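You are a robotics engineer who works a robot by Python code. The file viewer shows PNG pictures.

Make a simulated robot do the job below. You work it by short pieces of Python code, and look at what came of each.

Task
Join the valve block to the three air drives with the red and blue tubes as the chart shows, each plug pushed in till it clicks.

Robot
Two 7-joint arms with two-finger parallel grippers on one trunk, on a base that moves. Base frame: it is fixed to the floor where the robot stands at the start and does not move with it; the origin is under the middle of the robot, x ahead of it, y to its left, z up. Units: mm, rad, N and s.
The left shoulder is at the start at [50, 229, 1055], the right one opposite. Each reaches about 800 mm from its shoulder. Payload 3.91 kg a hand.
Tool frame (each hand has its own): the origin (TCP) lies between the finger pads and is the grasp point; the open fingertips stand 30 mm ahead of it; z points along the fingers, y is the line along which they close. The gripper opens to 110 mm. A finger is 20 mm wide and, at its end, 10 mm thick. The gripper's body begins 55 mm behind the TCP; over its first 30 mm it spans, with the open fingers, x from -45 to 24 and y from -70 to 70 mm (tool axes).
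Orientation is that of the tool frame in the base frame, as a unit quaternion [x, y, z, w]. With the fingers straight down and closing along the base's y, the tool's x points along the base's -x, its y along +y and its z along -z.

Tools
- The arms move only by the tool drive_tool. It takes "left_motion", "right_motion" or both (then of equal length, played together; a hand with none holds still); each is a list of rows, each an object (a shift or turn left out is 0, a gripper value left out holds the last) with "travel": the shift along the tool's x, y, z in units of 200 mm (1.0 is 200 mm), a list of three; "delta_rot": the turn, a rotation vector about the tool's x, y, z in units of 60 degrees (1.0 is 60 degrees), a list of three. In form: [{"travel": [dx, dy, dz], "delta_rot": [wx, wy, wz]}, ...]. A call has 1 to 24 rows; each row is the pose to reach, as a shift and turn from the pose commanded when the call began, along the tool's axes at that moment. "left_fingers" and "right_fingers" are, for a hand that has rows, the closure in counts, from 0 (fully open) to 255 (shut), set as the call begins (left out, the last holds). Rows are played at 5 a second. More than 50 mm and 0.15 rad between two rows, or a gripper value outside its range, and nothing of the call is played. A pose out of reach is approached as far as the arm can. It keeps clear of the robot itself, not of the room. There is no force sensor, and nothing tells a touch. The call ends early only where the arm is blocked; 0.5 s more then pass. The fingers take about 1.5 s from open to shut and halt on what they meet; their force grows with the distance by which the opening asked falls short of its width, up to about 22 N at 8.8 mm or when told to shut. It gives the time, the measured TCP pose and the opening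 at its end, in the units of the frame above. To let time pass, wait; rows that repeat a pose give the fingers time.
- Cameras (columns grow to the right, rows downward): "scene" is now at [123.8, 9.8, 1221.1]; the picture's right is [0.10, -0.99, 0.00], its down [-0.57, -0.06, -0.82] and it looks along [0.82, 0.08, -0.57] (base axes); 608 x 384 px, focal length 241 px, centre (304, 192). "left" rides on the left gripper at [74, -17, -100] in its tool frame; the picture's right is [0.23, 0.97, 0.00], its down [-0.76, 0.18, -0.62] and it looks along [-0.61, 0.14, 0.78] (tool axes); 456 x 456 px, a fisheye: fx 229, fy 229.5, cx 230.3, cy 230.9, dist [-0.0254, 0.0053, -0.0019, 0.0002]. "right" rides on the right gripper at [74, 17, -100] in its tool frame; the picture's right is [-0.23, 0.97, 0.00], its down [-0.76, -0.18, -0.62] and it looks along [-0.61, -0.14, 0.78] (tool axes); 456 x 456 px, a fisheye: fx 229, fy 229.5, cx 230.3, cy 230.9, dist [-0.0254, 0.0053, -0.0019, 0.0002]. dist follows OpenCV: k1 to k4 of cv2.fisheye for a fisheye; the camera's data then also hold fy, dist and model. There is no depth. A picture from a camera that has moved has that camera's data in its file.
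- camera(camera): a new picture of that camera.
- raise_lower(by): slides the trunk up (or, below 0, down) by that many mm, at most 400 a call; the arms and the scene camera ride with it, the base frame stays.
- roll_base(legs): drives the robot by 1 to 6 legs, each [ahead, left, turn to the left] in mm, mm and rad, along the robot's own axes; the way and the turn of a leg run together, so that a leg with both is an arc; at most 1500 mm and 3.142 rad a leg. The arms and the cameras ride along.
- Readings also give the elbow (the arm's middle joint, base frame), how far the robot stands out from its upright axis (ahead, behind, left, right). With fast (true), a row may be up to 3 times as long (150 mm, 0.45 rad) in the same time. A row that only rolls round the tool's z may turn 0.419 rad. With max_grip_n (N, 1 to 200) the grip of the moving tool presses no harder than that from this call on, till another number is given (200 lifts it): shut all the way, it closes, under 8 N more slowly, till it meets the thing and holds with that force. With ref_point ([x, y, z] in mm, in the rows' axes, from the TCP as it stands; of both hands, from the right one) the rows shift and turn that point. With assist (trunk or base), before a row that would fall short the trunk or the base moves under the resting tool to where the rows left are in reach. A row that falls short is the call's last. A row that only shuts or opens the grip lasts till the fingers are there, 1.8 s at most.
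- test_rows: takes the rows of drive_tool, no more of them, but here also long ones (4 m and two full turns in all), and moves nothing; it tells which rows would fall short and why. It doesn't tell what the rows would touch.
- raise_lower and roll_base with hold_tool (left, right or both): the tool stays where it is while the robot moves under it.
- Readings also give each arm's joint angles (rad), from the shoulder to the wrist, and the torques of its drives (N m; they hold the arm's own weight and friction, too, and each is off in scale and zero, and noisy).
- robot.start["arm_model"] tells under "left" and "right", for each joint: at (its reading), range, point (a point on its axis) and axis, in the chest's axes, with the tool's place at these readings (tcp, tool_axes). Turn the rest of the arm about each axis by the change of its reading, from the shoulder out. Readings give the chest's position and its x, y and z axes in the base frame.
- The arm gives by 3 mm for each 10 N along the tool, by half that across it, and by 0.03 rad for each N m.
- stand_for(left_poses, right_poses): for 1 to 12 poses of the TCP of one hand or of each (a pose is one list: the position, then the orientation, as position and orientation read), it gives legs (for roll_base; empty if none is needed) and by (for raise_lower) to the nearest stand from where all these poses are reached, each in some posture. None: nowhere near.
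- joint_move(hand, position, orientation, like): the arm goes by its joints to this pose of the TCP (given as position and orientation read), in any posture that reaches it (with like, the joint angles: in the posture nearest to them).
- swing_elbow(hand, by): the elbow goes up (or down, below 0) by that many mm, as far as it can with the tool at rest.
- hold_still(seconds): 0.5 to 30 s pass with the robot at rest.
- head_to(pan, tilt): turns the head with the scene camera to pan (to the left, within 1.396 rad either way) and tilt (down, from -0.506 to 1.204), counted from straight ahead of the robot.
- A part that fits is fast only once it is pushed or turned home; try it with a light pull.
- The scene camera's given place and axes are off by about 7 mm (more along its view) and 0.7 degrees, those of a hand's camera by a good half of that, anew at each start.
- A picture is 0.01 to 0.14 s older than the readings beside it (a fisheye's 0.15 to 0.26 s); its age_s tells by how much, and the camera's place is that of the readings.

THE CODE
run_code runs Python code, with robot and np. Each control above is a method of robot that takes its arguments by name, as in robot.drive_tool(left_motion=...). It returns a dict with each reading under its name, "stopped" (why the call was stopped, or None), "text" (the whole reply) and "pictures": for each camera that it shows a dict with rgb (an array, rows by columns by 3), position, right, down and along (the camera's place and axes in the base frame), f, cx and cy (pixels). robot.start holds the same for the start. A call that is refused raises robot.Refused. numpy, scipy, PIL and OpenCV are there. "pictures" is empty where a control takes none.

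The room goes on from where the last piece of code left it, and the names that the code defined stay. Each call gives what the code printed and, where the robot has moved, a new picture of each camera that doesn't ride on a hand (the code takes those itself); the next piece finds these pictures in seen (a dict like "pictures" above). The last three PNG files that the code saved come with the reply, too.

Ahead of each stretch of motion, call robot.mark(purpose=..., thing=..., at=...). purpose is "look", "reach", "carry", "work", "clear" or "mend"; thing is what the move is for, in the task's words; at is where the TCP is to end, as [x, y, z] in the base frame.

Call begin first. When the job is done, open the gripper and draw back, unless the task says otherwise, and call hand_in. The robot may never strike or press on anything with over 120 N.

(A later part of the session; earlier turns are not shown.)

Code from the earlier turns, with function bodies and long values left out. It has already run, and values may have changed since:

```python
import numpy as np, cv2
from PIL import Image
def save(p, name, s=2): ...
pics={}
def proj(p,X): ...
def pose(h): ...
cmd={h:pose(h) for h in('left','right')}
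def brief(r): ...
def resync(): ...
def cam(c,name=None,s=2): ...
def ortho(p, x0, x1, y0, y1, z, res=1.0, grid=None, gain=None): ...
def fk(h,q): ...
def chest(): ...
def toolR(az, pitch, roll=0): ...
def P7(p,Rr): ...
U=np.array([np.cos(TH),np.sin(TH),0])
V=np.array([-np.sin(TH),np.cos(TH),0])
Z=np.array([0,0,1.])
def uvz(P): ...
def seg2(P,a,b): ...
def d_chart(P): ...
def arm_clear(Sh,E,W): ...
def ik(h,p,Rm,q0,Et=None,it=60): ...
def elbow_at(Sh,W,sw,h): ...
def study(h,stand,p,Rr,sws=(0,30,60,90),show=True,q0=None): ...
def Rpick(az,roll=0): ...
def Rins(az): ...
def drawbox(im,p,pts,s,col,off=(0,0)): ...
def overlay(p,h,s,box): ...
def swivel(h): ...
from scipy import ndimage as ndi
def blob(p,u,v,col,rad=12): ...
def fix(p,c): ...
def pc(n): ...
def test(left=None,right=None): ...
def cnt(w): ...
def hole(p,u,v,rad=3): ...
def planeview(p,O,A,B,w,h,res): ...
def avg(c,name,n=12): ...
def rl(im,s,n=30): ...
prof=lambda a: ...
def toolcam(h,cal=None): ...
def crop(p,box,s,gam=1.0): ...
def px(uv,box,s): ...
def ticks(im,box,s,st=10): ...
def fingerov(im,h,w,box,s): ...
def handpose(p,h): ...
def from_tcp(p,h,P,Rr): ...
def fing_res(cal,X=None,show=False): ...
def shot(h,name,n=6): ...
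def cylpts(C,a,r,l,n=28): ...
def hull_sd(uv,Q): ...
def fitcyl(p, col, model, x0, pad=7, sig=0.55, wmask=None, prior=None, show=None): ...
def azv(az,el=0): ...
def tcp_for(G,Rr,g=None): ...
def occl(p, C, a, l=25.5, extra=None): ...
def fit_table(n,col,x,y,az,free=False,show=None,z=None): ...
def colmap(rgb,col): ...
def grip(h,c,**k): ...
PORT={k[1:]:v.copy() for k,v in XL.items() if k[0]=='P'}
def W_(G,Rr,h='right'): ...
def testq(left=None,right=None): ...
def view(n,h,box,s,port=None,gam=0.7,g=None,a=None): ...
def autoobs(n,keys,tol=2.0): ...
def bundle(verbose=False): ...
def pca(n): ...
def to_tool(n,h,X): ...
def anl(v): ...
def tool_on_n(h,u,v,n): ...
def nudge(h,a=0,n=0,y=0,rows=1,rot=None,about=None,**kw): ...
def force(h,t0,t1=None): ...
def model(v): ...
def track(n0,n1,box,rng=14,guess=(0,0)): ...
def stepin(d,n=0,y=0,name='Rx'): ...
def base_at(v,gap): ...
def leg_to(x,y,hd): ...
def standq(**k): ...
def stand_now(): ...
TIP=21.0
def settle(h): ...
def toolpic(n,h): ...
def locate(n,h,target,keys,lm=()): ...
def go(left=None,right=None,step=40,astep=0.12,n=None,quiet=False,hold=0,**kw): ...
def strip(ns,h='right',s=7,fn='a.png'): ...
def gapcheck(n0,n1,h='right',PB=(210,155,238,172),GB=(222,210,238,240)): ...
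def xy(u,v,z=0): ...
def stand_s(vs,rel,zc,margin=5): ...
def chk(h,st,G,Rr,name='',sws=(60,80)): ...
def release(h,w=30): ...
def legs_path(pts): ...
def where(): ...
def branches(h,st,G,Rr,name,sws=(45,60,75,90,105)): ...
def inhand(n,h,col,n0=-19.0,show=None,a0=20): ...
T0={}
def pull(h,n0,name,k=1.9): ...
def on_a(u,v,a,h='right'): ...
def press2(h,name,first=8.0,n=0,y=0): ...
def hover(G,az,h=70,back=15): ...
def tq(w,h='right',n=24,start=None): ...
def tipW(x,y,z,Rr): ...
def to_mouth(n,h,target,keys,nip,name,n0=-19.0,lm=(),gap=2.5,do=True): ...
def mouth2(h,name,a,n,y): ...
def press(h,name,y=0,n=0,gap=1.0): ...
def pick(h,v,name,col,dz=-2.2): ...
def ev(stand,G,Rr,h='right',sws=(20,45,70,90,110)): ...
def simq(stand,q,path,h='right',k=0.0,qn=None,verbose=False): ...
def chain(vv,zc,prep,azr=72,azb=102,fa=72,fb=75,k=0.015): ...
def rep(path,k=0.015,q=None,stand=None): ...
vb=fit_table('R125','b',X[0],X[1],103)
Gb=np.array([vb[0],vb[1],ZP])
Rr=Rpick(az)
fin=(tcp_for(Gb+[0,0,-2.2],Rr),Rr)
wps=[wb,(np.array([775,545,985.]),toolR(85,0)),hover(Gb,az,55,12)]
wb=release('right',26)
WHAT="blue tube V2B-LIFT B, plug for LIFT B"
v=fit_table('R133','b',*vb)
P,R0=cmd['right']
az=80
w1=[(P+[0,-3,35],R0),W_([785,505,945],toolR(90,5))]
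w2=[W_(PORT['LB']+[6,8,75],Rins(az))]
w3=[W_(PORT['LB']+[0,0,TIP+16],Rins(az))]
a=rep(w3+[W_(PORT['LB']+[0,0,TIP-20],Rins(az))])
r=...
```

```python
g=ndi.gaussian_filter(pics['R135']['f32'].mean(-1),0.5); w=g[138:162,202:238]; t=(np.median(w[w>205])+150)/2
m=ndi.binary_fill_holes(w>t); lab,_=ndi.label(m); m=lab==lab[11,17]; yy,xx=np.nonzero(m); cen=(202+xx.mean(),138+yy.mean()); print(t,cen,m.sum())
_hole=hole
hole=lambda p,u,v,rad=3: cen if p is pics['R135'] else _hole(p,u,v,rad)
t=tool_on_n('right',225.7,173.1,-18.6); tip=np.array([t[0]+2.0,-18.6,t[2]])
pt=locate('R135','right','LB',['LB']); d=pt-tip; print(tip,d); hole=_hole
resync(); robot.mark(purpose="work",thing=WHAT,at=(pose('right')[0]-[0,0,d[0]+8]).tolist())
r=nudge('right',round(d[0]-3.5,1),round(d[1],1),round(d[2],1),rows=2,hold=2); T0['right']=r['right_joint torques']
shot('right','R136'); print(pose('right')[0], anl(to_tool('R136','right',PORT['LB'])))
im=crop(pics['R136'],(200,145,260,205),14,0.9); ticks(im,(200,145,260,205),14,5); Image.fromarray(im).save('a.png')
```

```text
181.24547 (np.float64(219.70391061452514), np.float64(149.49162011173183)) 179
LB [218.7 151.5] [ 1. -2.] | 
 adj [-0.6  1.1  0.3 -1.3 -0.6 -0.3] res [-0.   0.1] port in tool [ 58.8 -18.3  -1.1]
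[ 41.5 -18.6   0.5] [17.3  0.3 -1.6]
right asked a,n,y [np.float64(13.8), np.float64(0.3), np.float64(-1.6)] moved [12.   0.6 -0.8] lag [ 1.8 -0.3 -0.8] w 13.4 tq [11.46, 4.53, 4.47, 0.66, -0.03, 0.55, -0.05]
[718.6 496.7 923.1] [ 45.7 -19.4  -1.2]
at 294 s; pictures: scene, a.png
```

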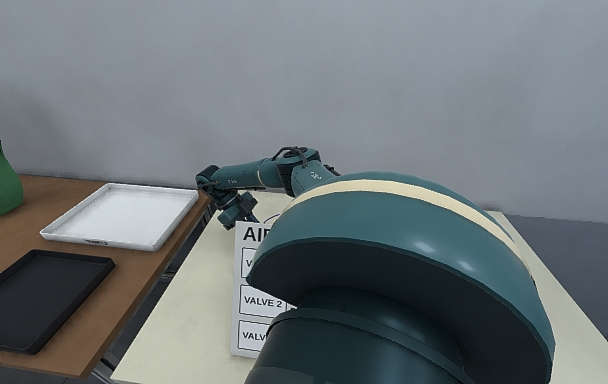

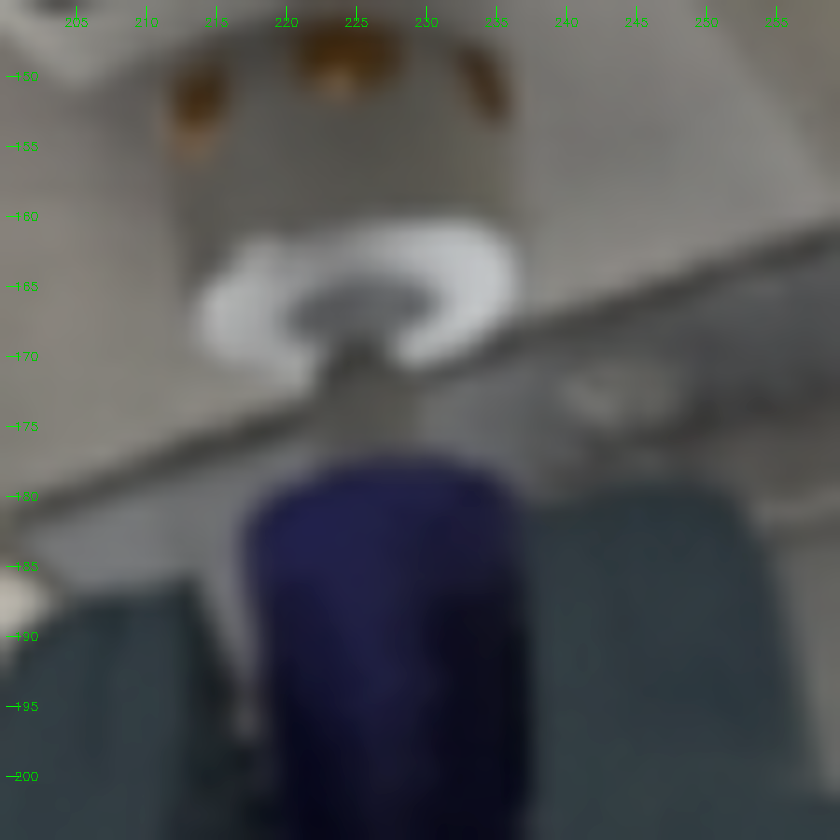

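```python
press('right','R137',y=0.0,n=0.1,gap=3.3); print(swivel('right'))
```

```text
F [ 7.9 -0.5  0.1] in 7.3 lag [ 3.8 -1.7 -1.3]
right asked a,n,y [8.0, 0, 0] moved [ 5.6 -1.6  0.3] lag [ 6.2 -0.1 -1.6] w 13.4 tq [7.26, 2.09, 2.09, 0.32, 0.18, -1.07, -0.08]
  F [13.4 -1.2 -0.4] in 12.9
right asked a,n,y [1.5, 0, 0] moved [ 0.1  0.1 -0.1] lag [ 7.6 -0.2 -1.5] w 13.4 tq [5.08, 0.78, 1.5, 0.71, 0.46, -1.68, -0.09]
  F [19.1 -2.2 -1.8] in 13.0
right swivel 83 d 569 clear 43/198
at 296 s; pictures: scene, a.png
```

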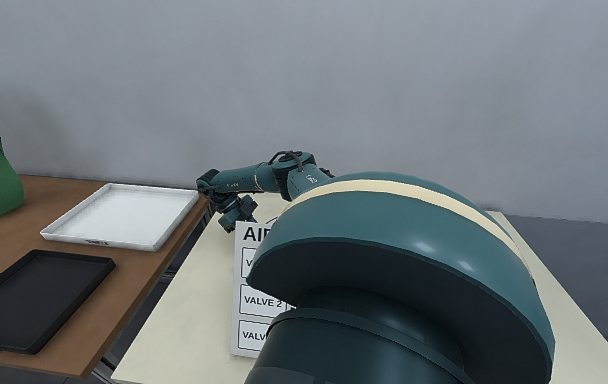

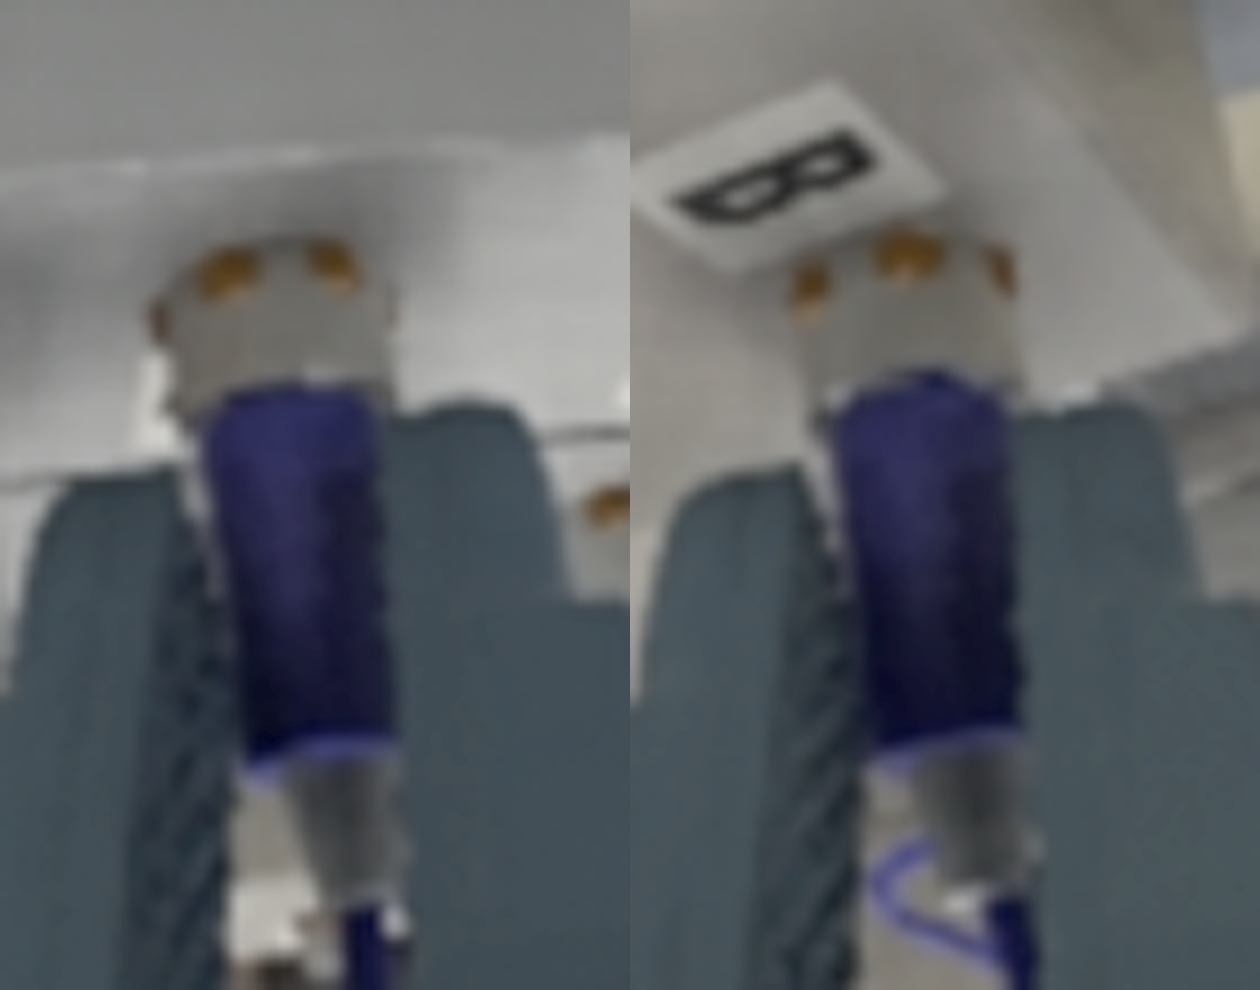

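```python
pull('right','R137','R138',k=2.48)
print(uvz(PORT['2A']),uvz(PORT['LA']),uvz(PORT['TA']),uvz(PORT['CA']))
for n,p_ in pics.items():
    try:
        c=uvz(p_['position'])
        if c[0]<690: print(n,c.round(),end=' ; ')
    except Exception as e: pass
```

```text
right asked a,n,y [np.float64(-9.3), 0, 0] moved [-0.3 -0.4  0.1] lag [-1.4  0.2 -1.5] w 13.4 tq [10.37, 4.99, 3.99, 0.71, 0.14, 1.14, -0.04]
  F [-0.4 -3.1 -1. ]
right asked a,n,y [np.float64(-1.6), 0, 0] moved [-0.2 -0.2  0. ] lag [-2.8  0.4 -1.6] w 13.4 tq [11.62, 5.66, 4.39, 0.75, 0.05, 1.92, -0.05]
  F [-5.3 -3.6 -1. ]
[708.3 195.9 877.4] [707.9 415.6 877.4] [708.8  -3.9 877.4] [ 709.  -173.8  877.4]
scene [ 124.   -1. 1221.] ; left [ 251.  123. 1284.] ; right [ 256. -106. 1182.] ; scene1 [ 124.   -1. 1440.] ; left1 [ 250.  123. 1505.] ; right1 [ 257. -106. 1402.] ; S2 [ 307.    2. 1439.] ; R2 [ 446.  -92. 1402.] ; S0 [ 124.   -1. 1221.] ; L0 [ 251.  123. 1286.] ; R0 [ 255. -106. 1182.] ; S1 [ 124.   -1. 1440.] ; L1 [ 252.  122. 1505.] ; R1 [ 255. -107. 1401.] ; L3 [ 674.  192. 1159.] ; R3 [ 416. -256. 1042.] ; S3 [ 307.    2. 1442.] ; L4 [ 659.  194. 1051.] ; L5 [ 644.  198. 1016.] ; R4 [ 417. -254.  976.] ; L6 [ 644.  198. 1016.] ; R5 [ 418. -251.  967.] ; L7 [ 644.  198. 1016.] ; R6 [ 418. -251.  967.] ; L8 [ 644.  198. 1016.] ; L9 [ 646.  202. 1017.] ; R7 [ 337. -501. 1177.] ; S4 [ 284.  -26. 1410.] ; L10 [ 648.  200. 1016.] ; R8 [ 628. -242.  962.] ; S5 [ 284.  -26. 1411.] ; R9 [ 629. -240.  950.] ; R10 [ 629. -241.  946.] ; R11 [ 629. -241.  944.] ; R12 [ 628. -241.  939.] ; R13 [ 628. -241.  938.] ; R14 [ 631. -240.  945.] ; R15 [ 630. -240.  945.] ; R16 [ 631. -240.  932.] ; R17 [ 631. -240.  932.] ; R18 [ 632. -239.  934.] ; R19 [ 630. -242.  932.] ; R20 [ 632. -239.  939.] ; R21 [ 632.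 -239.  940.] ; R22 [ 633. -237.  942.] ; R23 [ 631. -239.  948.] ; R24 [ 631. -238.  952.] ; R25 [ 631. -238.  957.] ; R26 [ 631. -238.  949.] ; R27 [ 633. -238.  946.] ; R28 [ 632. -239.  943.] ; R29 [ 632. -238.  941.] ; R30 [ 632. -238.  936.] ; R31 [ 632. -239.  935.] ; R32 [ 632. -239.  934.] ; R33 [ 632. -238.  936.] ; R34 [ 632. -238.  937.] ; R35 [ 632. -238.  940.] ; L11 [ 651.  200. 1015.] ; S6 [ 285.  -26. 1411.] ; R40 [ 546. -190. 1043.] ; S7 [ 284.  -26. 1411.] ; R41a [ 550. -190.  968.] ; R41b [ 550. -191.  968.] ; R41c [ 550. -191.  968.] ; S8 [ 284.  -26. 1412.] ; S9 [ 293.  -31. 1428.] ; S10 [ 277.  -11. 1428.] ; S11 [ 277.  -11. 1428.] ; S12 [ 277.  -11. 1428.] ; S13 [ 277.  -11. 1429.] ; S14 [ 277.  -12. 1427.] ; S15 [ 277.  -11. 1430.] ; S16 [ 271.  -79. 1315.] ; S17 [ 271.  -79. 1312.] ; S18 [ 271.  -79. 1309.] ; L12 [  27.  251. 1229.] ;
at 297 s; pictures: scene, a.png
```

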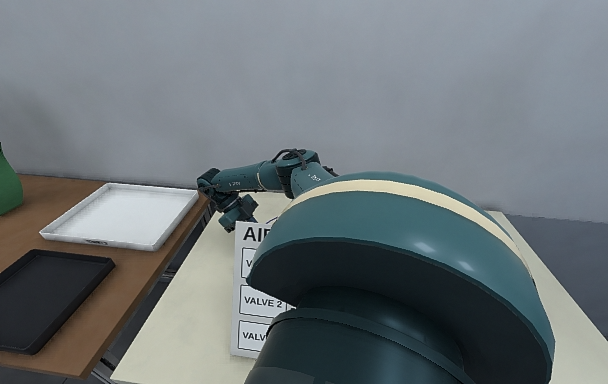

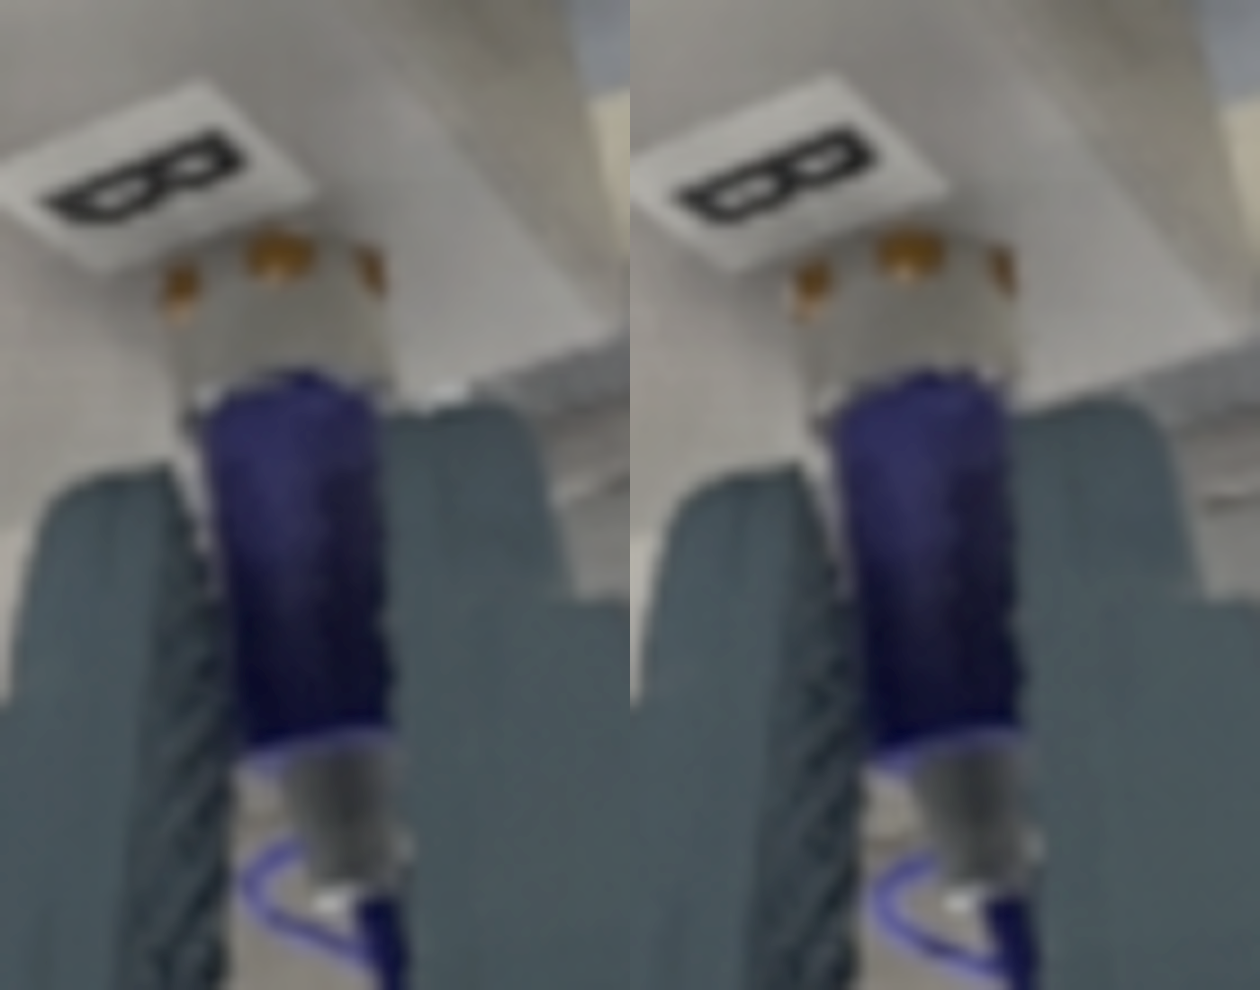

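```python
def face(n,u,v0,v1,z0=822,z1=870,res=0.35):
    p=pc(n); vs=np.arange(v1,v0,-res); zs=np.arange(z1,z0,-res); Zg,Vg=np.meshgrid(zs,vs,indexing='ij')
    X=u*U+Vg[...,None]*V+Zg[...,None]*Z; uv=proj(p,X).astype(np.float32)
    return cv2.remap(p['rgb'],uv[...,0],uv[...,1],cv2.INTER_CUBIC)
ims=[]
for n in ('R8','R40','R41c','L3','L5','R2','S2'):
    im=face(n,689,-230,300,res=0.4).copy(); cv2.putText(im,n,(4,16),0,0.6,(0,255,0),2); ims.append(im)
Image.fromarray(np.concatenate(ims,0)).save('a.png')
save(pics['R8'],'b.png'); save(pics['L5'],'c.png')
```

```text
at 297 s; pictures: a.png, b.png, c.png
```

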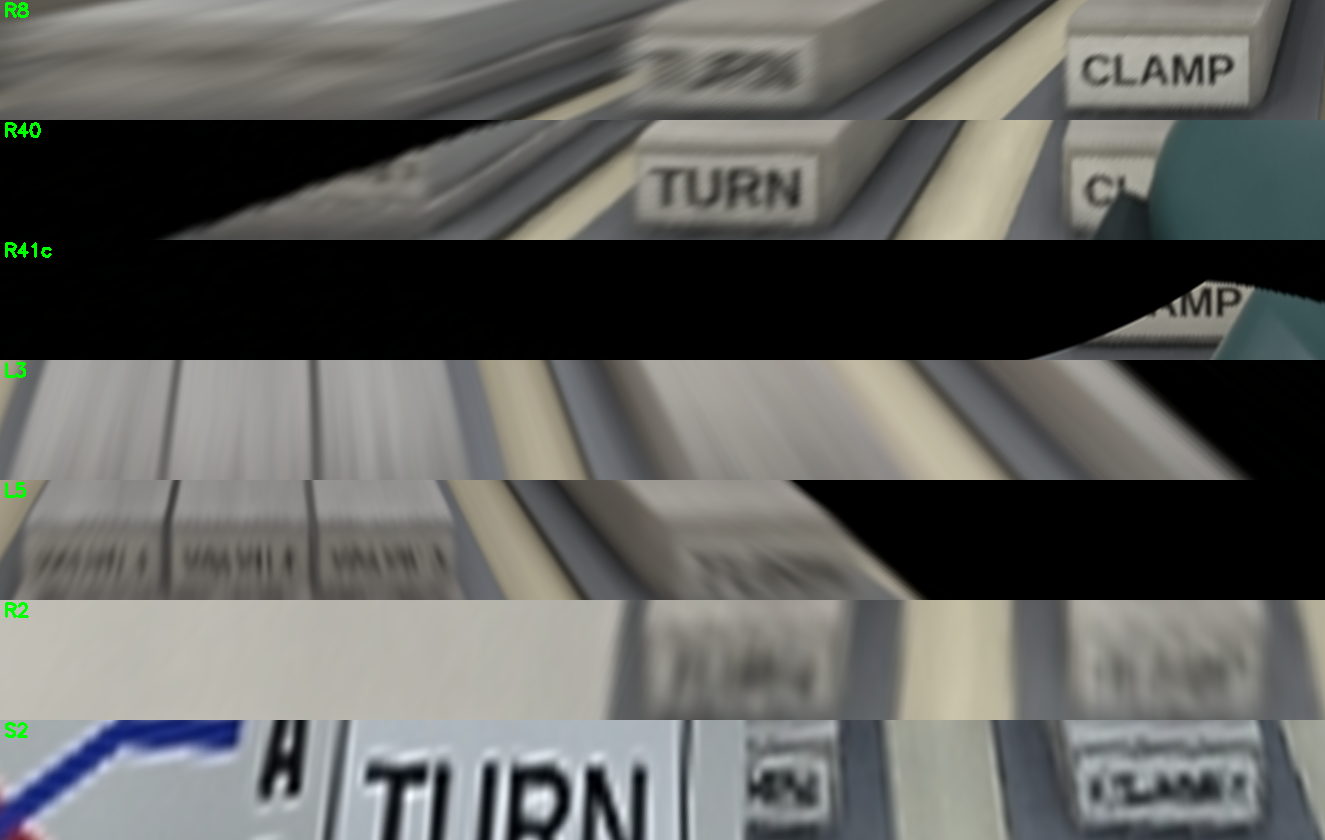

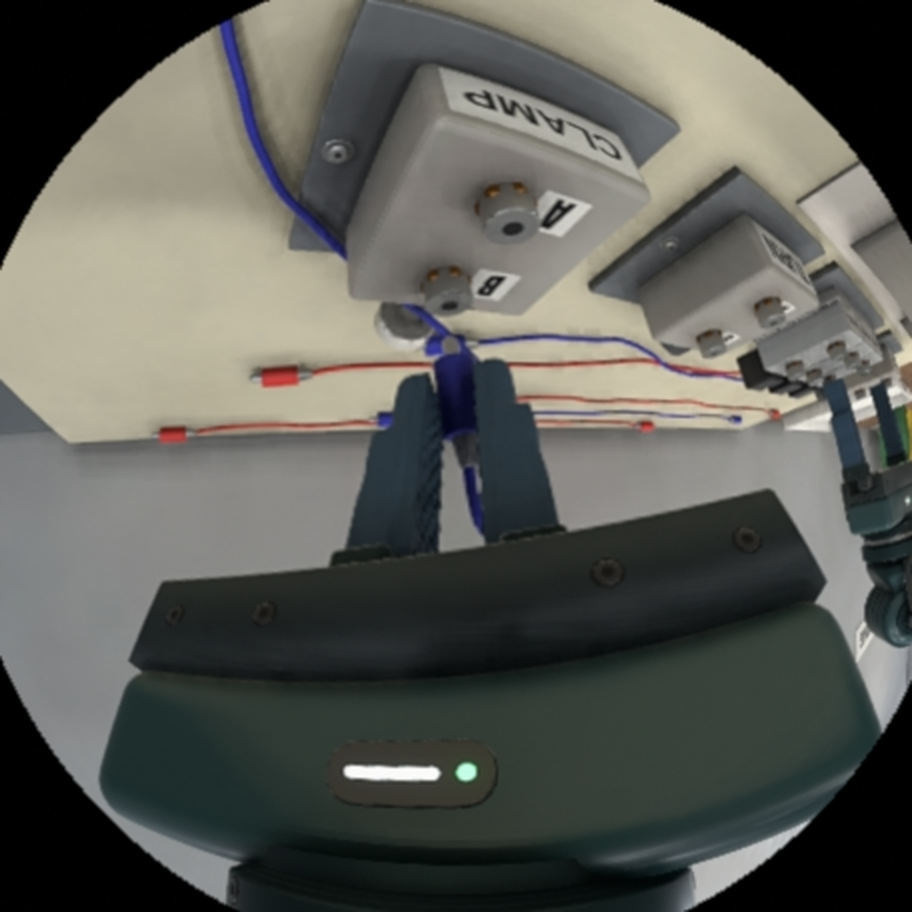

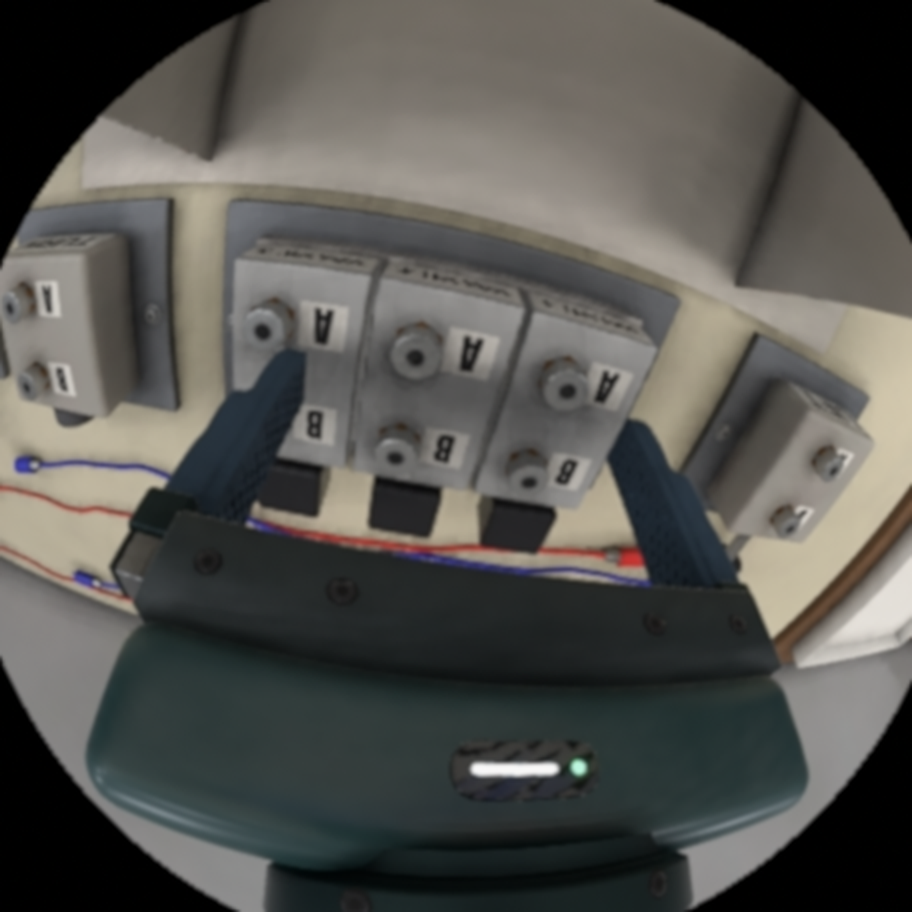

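```python
def facef(n,u,v0,v1,z0,z1,res):
    p=pc(n); vs=np.arange(v1,v0,-res); zs=np.arange(z1,z0,-res); Zg,Vg=np.meshgrid(zs,vs,indexing='ij')
    X=u*U+Vg[...,None]*V+Zg[...,None]*Z; uv=proj(p,X).astype(np.float32)
    g=pics[n].get('f32',pics[n]['rgb'].astype(np.float32)).mean(-1).astype(np.float32)
    # light deconvolution in the picture
    gs=g+1.6*(g-ndi.gaussian_filter(g,1.0))
    return cv2.remap(gs,uv[...,0],uv[...,1],cv2.INTER_LANCZOS4)
ims=[]
for n in ('L5','L6','L8','L9','L10','L11'):
    a=facef(n,688,110,295,812,868,0.14); a=cv2.resize(a,(a.shape[1],a.shape[0]//3)); lo,hi=np.percentile(a,[1,90]); im=np.clip((a-lo)/(hi-lo),0,1)*255; ims.append(im.astype(np.uint8)); print(n,'f32' in pics[n],end=' ')
Image.fromarray(np.concatenate(ims,0)).save('a.png')
import glob; print([f for f in glob.glob('/usr/**/*.ttf',recursive=True)][:20])
Image.fromarray(crop(pics['S17'],(60,160,280,330),5)).save('b.png')
```

```text
L5 True L6 True L8 True L9 True L10 True L11 True []
at 297 s; pictures: a.png, b.png
```

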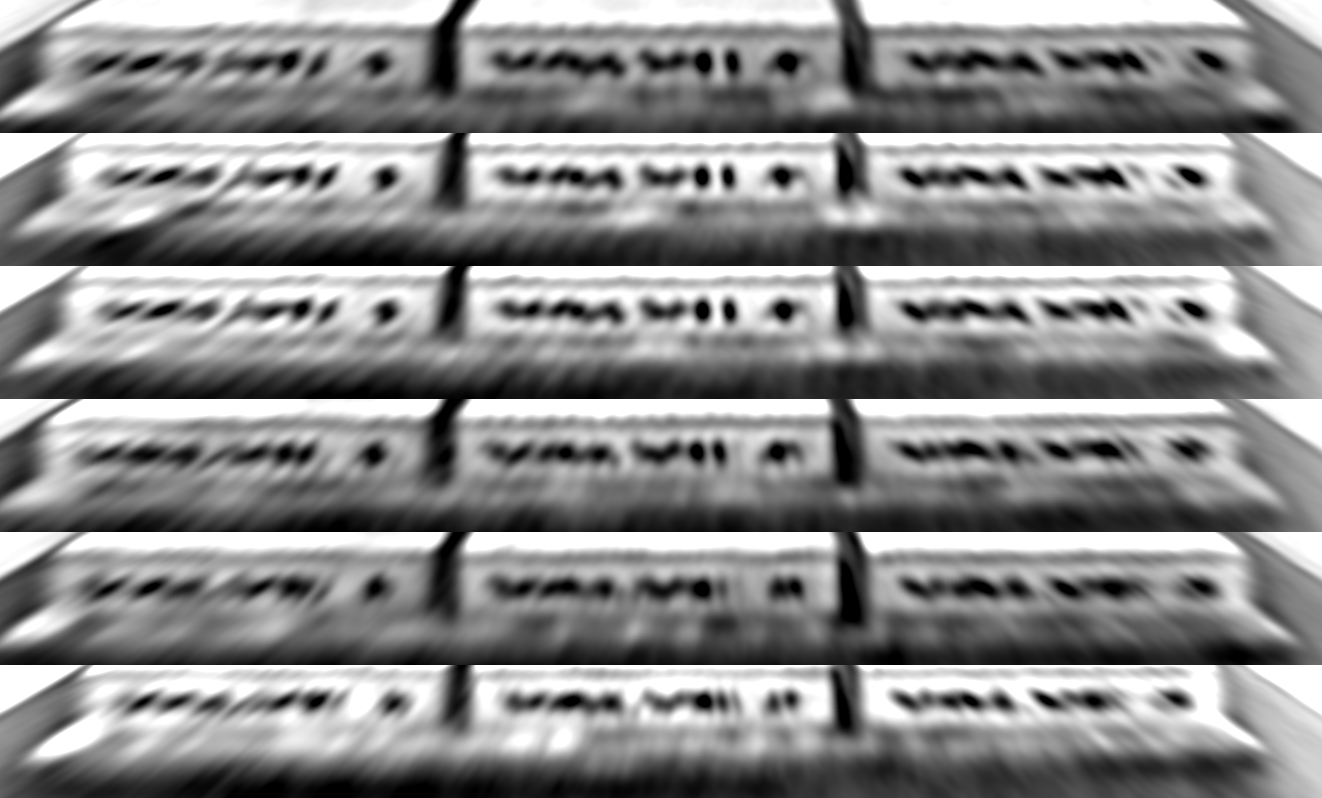

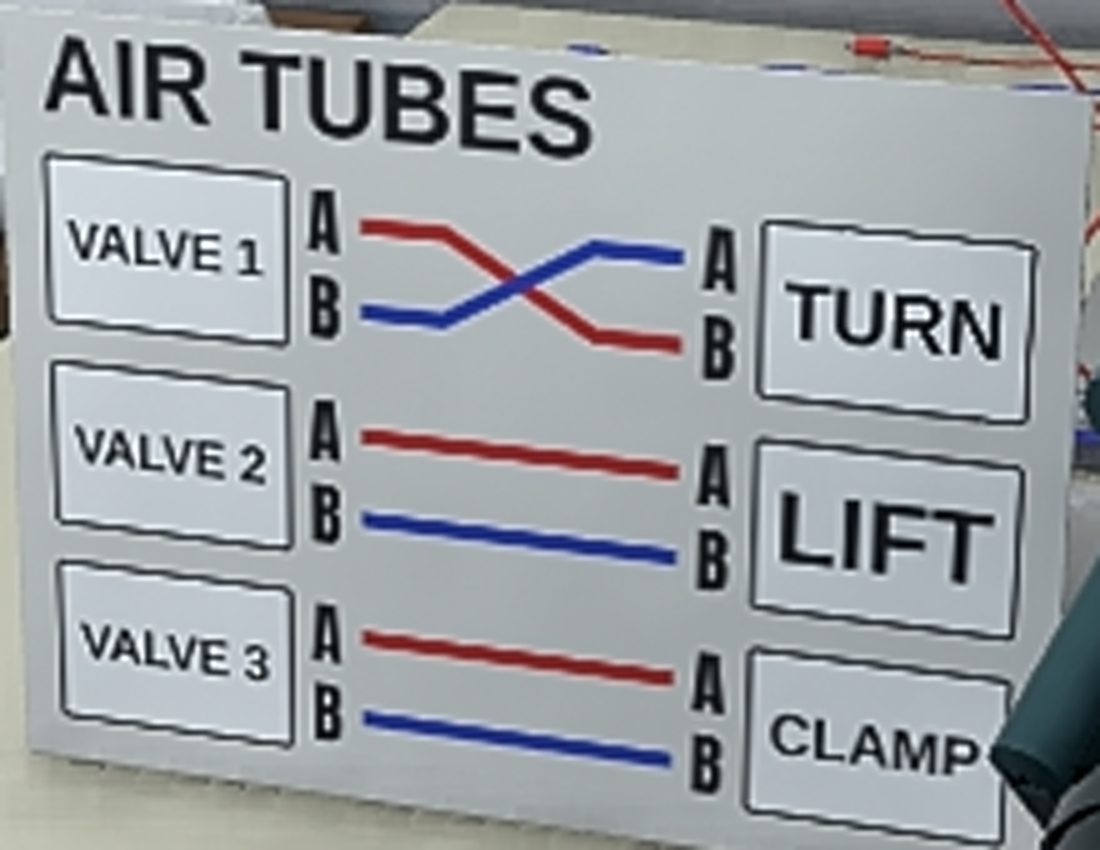

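```python
def prof_valve(n,vc):
    p=pc(n); c=uvz(p['position']); res=0.1
    vs=np.arange(vc+27,vc-27,-res); zs=np.arange(852,834,-0.5); Zg,Vg=np.meshgrid(zs,vs,indexing='ij')
    X=688*U+Vg[...,None]*V+Zg[...,None]*Z; uv=proj(p,X).astype(np.float32)
    g=pics[n]['f32'].mean(-1).astype(np.float32); a=cv2.remap(g,uv[...,0],uv[...,1],cv2.INTER_LANCZOS4)
    i=a[:,60:480].mean(1).argmin(); pr=a[max(0,i-4):i+5].mean(0); return pr
img=np.full((900,1150,3),255,np.uint8)
for j,vc in enumerate((251,196,141)):
    prs=[]
    for n in ('L5','L6','L8','L9','L10','L11'):
        pr=prof_valve(n,vc); pr=1-pr/np.percentile(pr[40:500],97)
        if prs:
            sh=np.argmax([np.dot(np.roll(pr,s)[50:420]-pr[50:420].mean(),prs[0][50:420]) for s in range(-30,31)])-30; pr=np.roll(pr,sh)
        prs.append(pr)
    m=np.mean(prs,0); cv2.polylines(img,[np.stack([np.arange(len(m)),(j+1)*300-30-m*600],1).astype(np.int32)],False,(0,0,0),2); cv2.putText(img,f'block v={vc}',(5,j*300+20),0,0.6,(0,0,255),1)
# chart digits, rectified on the chart plane
p=pc('S17'); g=pics['S17']['f32'].mean(-1).astype(np.float32)
quads=[((69.5,191),(117.5,195.5),(117.5,229),(70.5,224.5)),((71,232.5),(117.7,237.3),(118,269.5),(71.7,264.3)),((72,272.3),(118.2,277.7),(118.3,309),(72.7,303))]
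for j,qd in enumerate(quads):
    Hm=cv2.getPerspectiveTransform(np.float32([(0,0),(540,0),(540,340),(0,340)]),np.float32(qd)-0.4)
    a=cv2.warpPerspective(g,Hm,(540,340),flags=cv2.INTER_LANCZOS4|cv2.WARP_INVERSE_MAP)[100:240].mean(0); m=ndi.gaussian_filter1d(1-a/np.percentile(a[20:520],97),5)
    cv2.polylines(img,[np.stack([580+np.arange(len(m)),(j+1)*300-30-m*450],1).astype(np.int32)],False,(200,0,0),2); cv2.putText(img,f'chart VALVE {j+1}',(585,j*300+20),0,0.6,(0,0,255),1)
Image.fromarray(img).save('a.png')
```

```text
at 297 s; pictures: a.png
```

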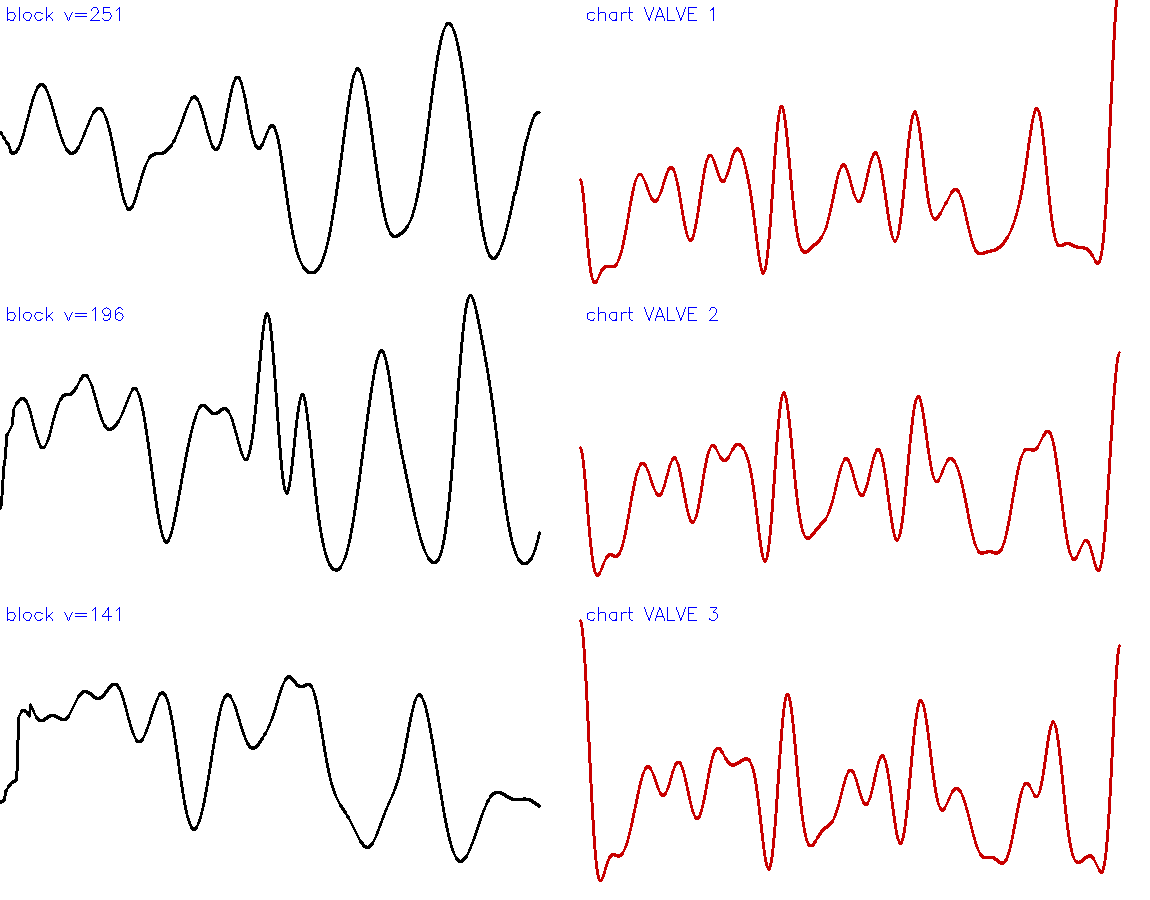

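```python
P,R0=pose('right'); wb=(P+R0.apply([0,0,-40])+[0,0,15],R0)
wps=[wb,(np.array([775,510,1040.]),toolR(65,-22)),(np.array([850,320,1090.]),toolR(15,-12))]
t=tq(wps); print(t); a=rep(wps)
if t.startswith('every') and min(z[2] for z in a)>30:
    robot.mark(purpose="clear",thing=WHAT,at=wps[-1][0].tolist())
    wps[0]=release('right',26)
    r=go(right=wps[:1],quiet=True)
    r=go(right=wps[1:],hold=2,right_fingers=0); print(swivel('right'))
    shot('right','R139',n=10); save(pics['R139'],'a.png')
```

```text
every row is in reach
end sw78 clr156 min clr 51 (sw84 at [721. 506. 928.]) maxerr 0 q[1.02, 1.86, -1.2, 1.27, -1.27, 1.64, 0.57]
right asked a,n,y [3.0, 0, 0] moved [-0.4  0.5 -2. ] lag [ 0.6 -0.   0.5] w 26.1 tq [11.04, 4.62, 4.21, 0.49, -0.01, 0.58, -0.03]
left [-100.6  590.4 1245.3] [0.977, -0.212, -0.002, -0.001] w 110.1 elbow [-340.5, 424.8, 1356.0] q [2.592, 1.232, -2.084, 2.117, -1.068, 1.806, -0.967]
right [ 853.1  319.4 1091.6] [0.985, 0.133, -0.105, 0.015] w 109.5 elbow [673.3, 124.0, 1290.7] q [1.168, 1.833, -1.267, 1.244, -1.337, 1.702, 0.562]
t 301.6 base [146.7, 219.3, 1.397] chest [148.3, 219.2, 1258.2] stopped None
right swivel 82 d 519 clear 145/388
at 302 s; pictures: scene, a.png
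```

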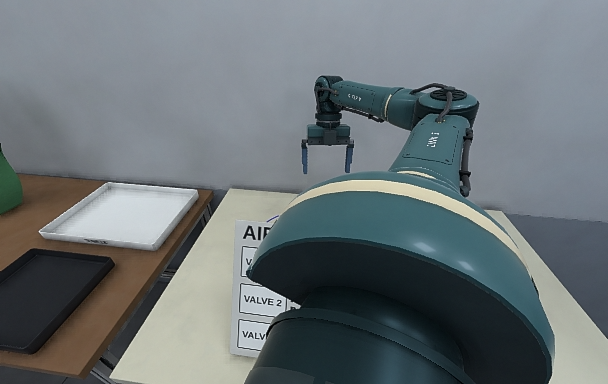

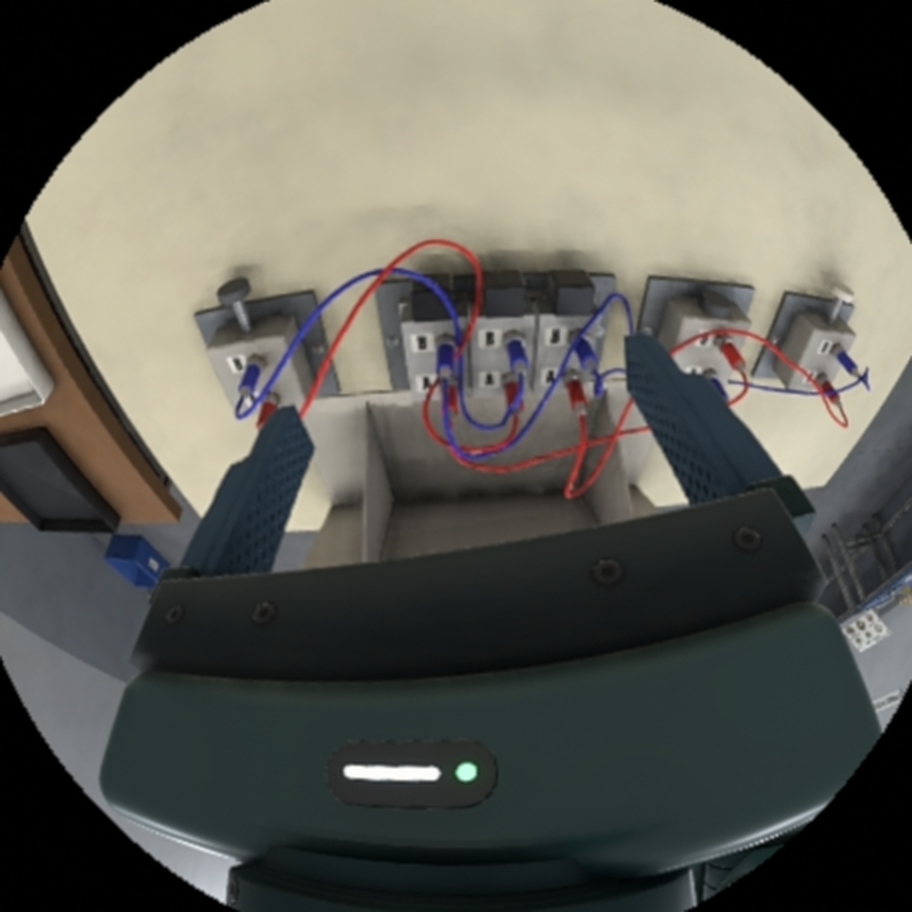

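```python
p=pc('R139'); s=9
def over(box,keys):
    im=crop(pics['R139'],box,s,0.8); t=np.linspace(0,2*np.pi,30)[:,None]
    for k in keys:
        for z,col in ((0,(0,255,0)),(24,(255,255,0))):
            pts=proj(p,PORT[k]+[0,0,z]+6.75*(np.cos(t)*U+np.sin(t)*V)); cv2.polylines(im,[np.array([px(q,box,s) for q in pts])],True,col,1,cv2.LINE_AA)
    return im
a=over((195,150,335,225),['1A','1B','2A','2B','3A','3B']); b=np.concatenate([over((105,160,150,225),['LA','LB']),over((345,155,440,220),['TA','TB','CA','CB'])],1)
Image.fromarray(np.concatenate([a,b],0)).save('a.png')
shot('scene','S19'); print('chart corner predicted',proj(pc('S19'),np.array([585,471,1083.])), proj(pc('S17'),np.array([585,471,1083.])))
Image.fromarray(crop(pics['S19'],(215,200,275,240),12)).save('b.png')
```

```text
chart corner predicted [235.6 219.7] [ 59.8 161. ]
at 302 s; pictures: a.png, b.png
```

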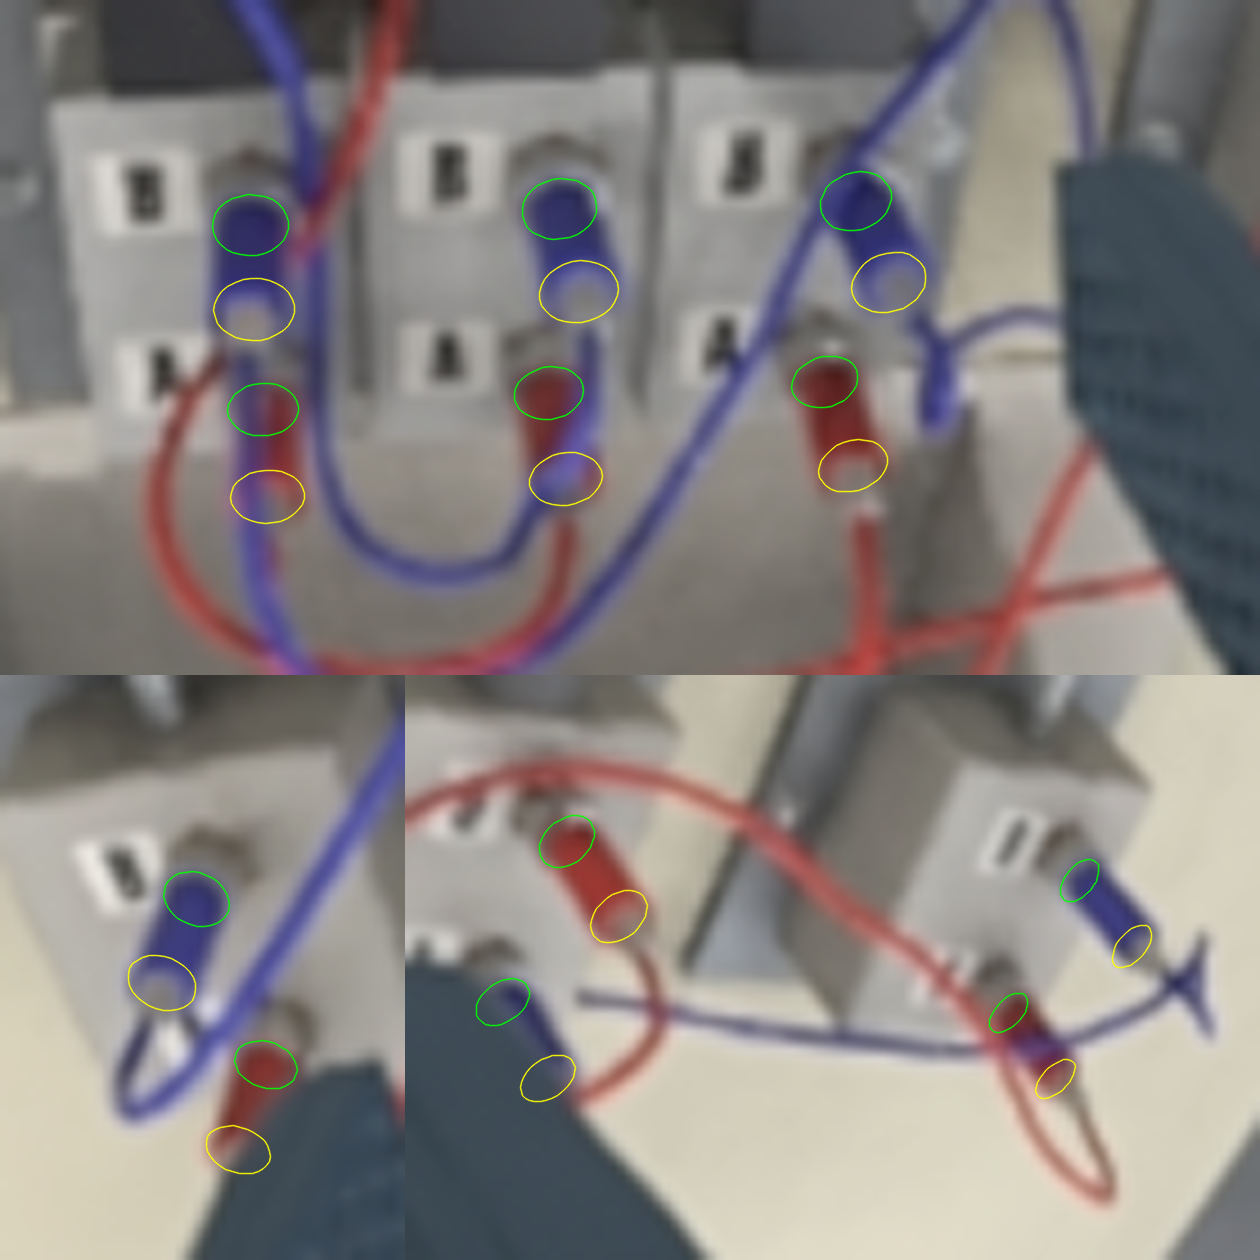

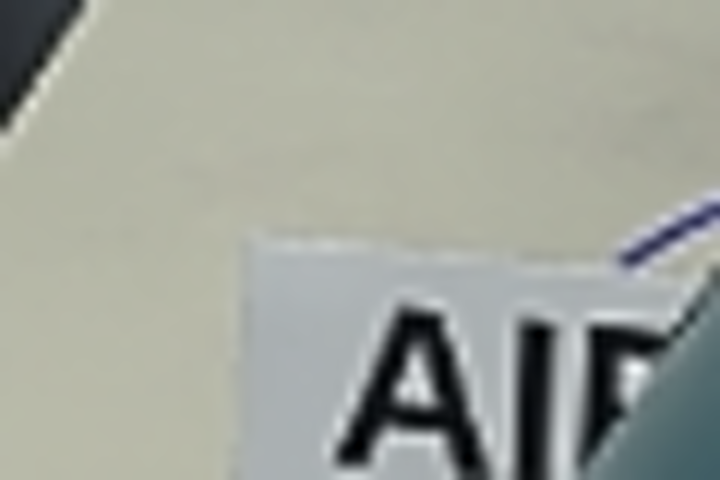

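Request:
hand_in()

```text
Handed in.
```

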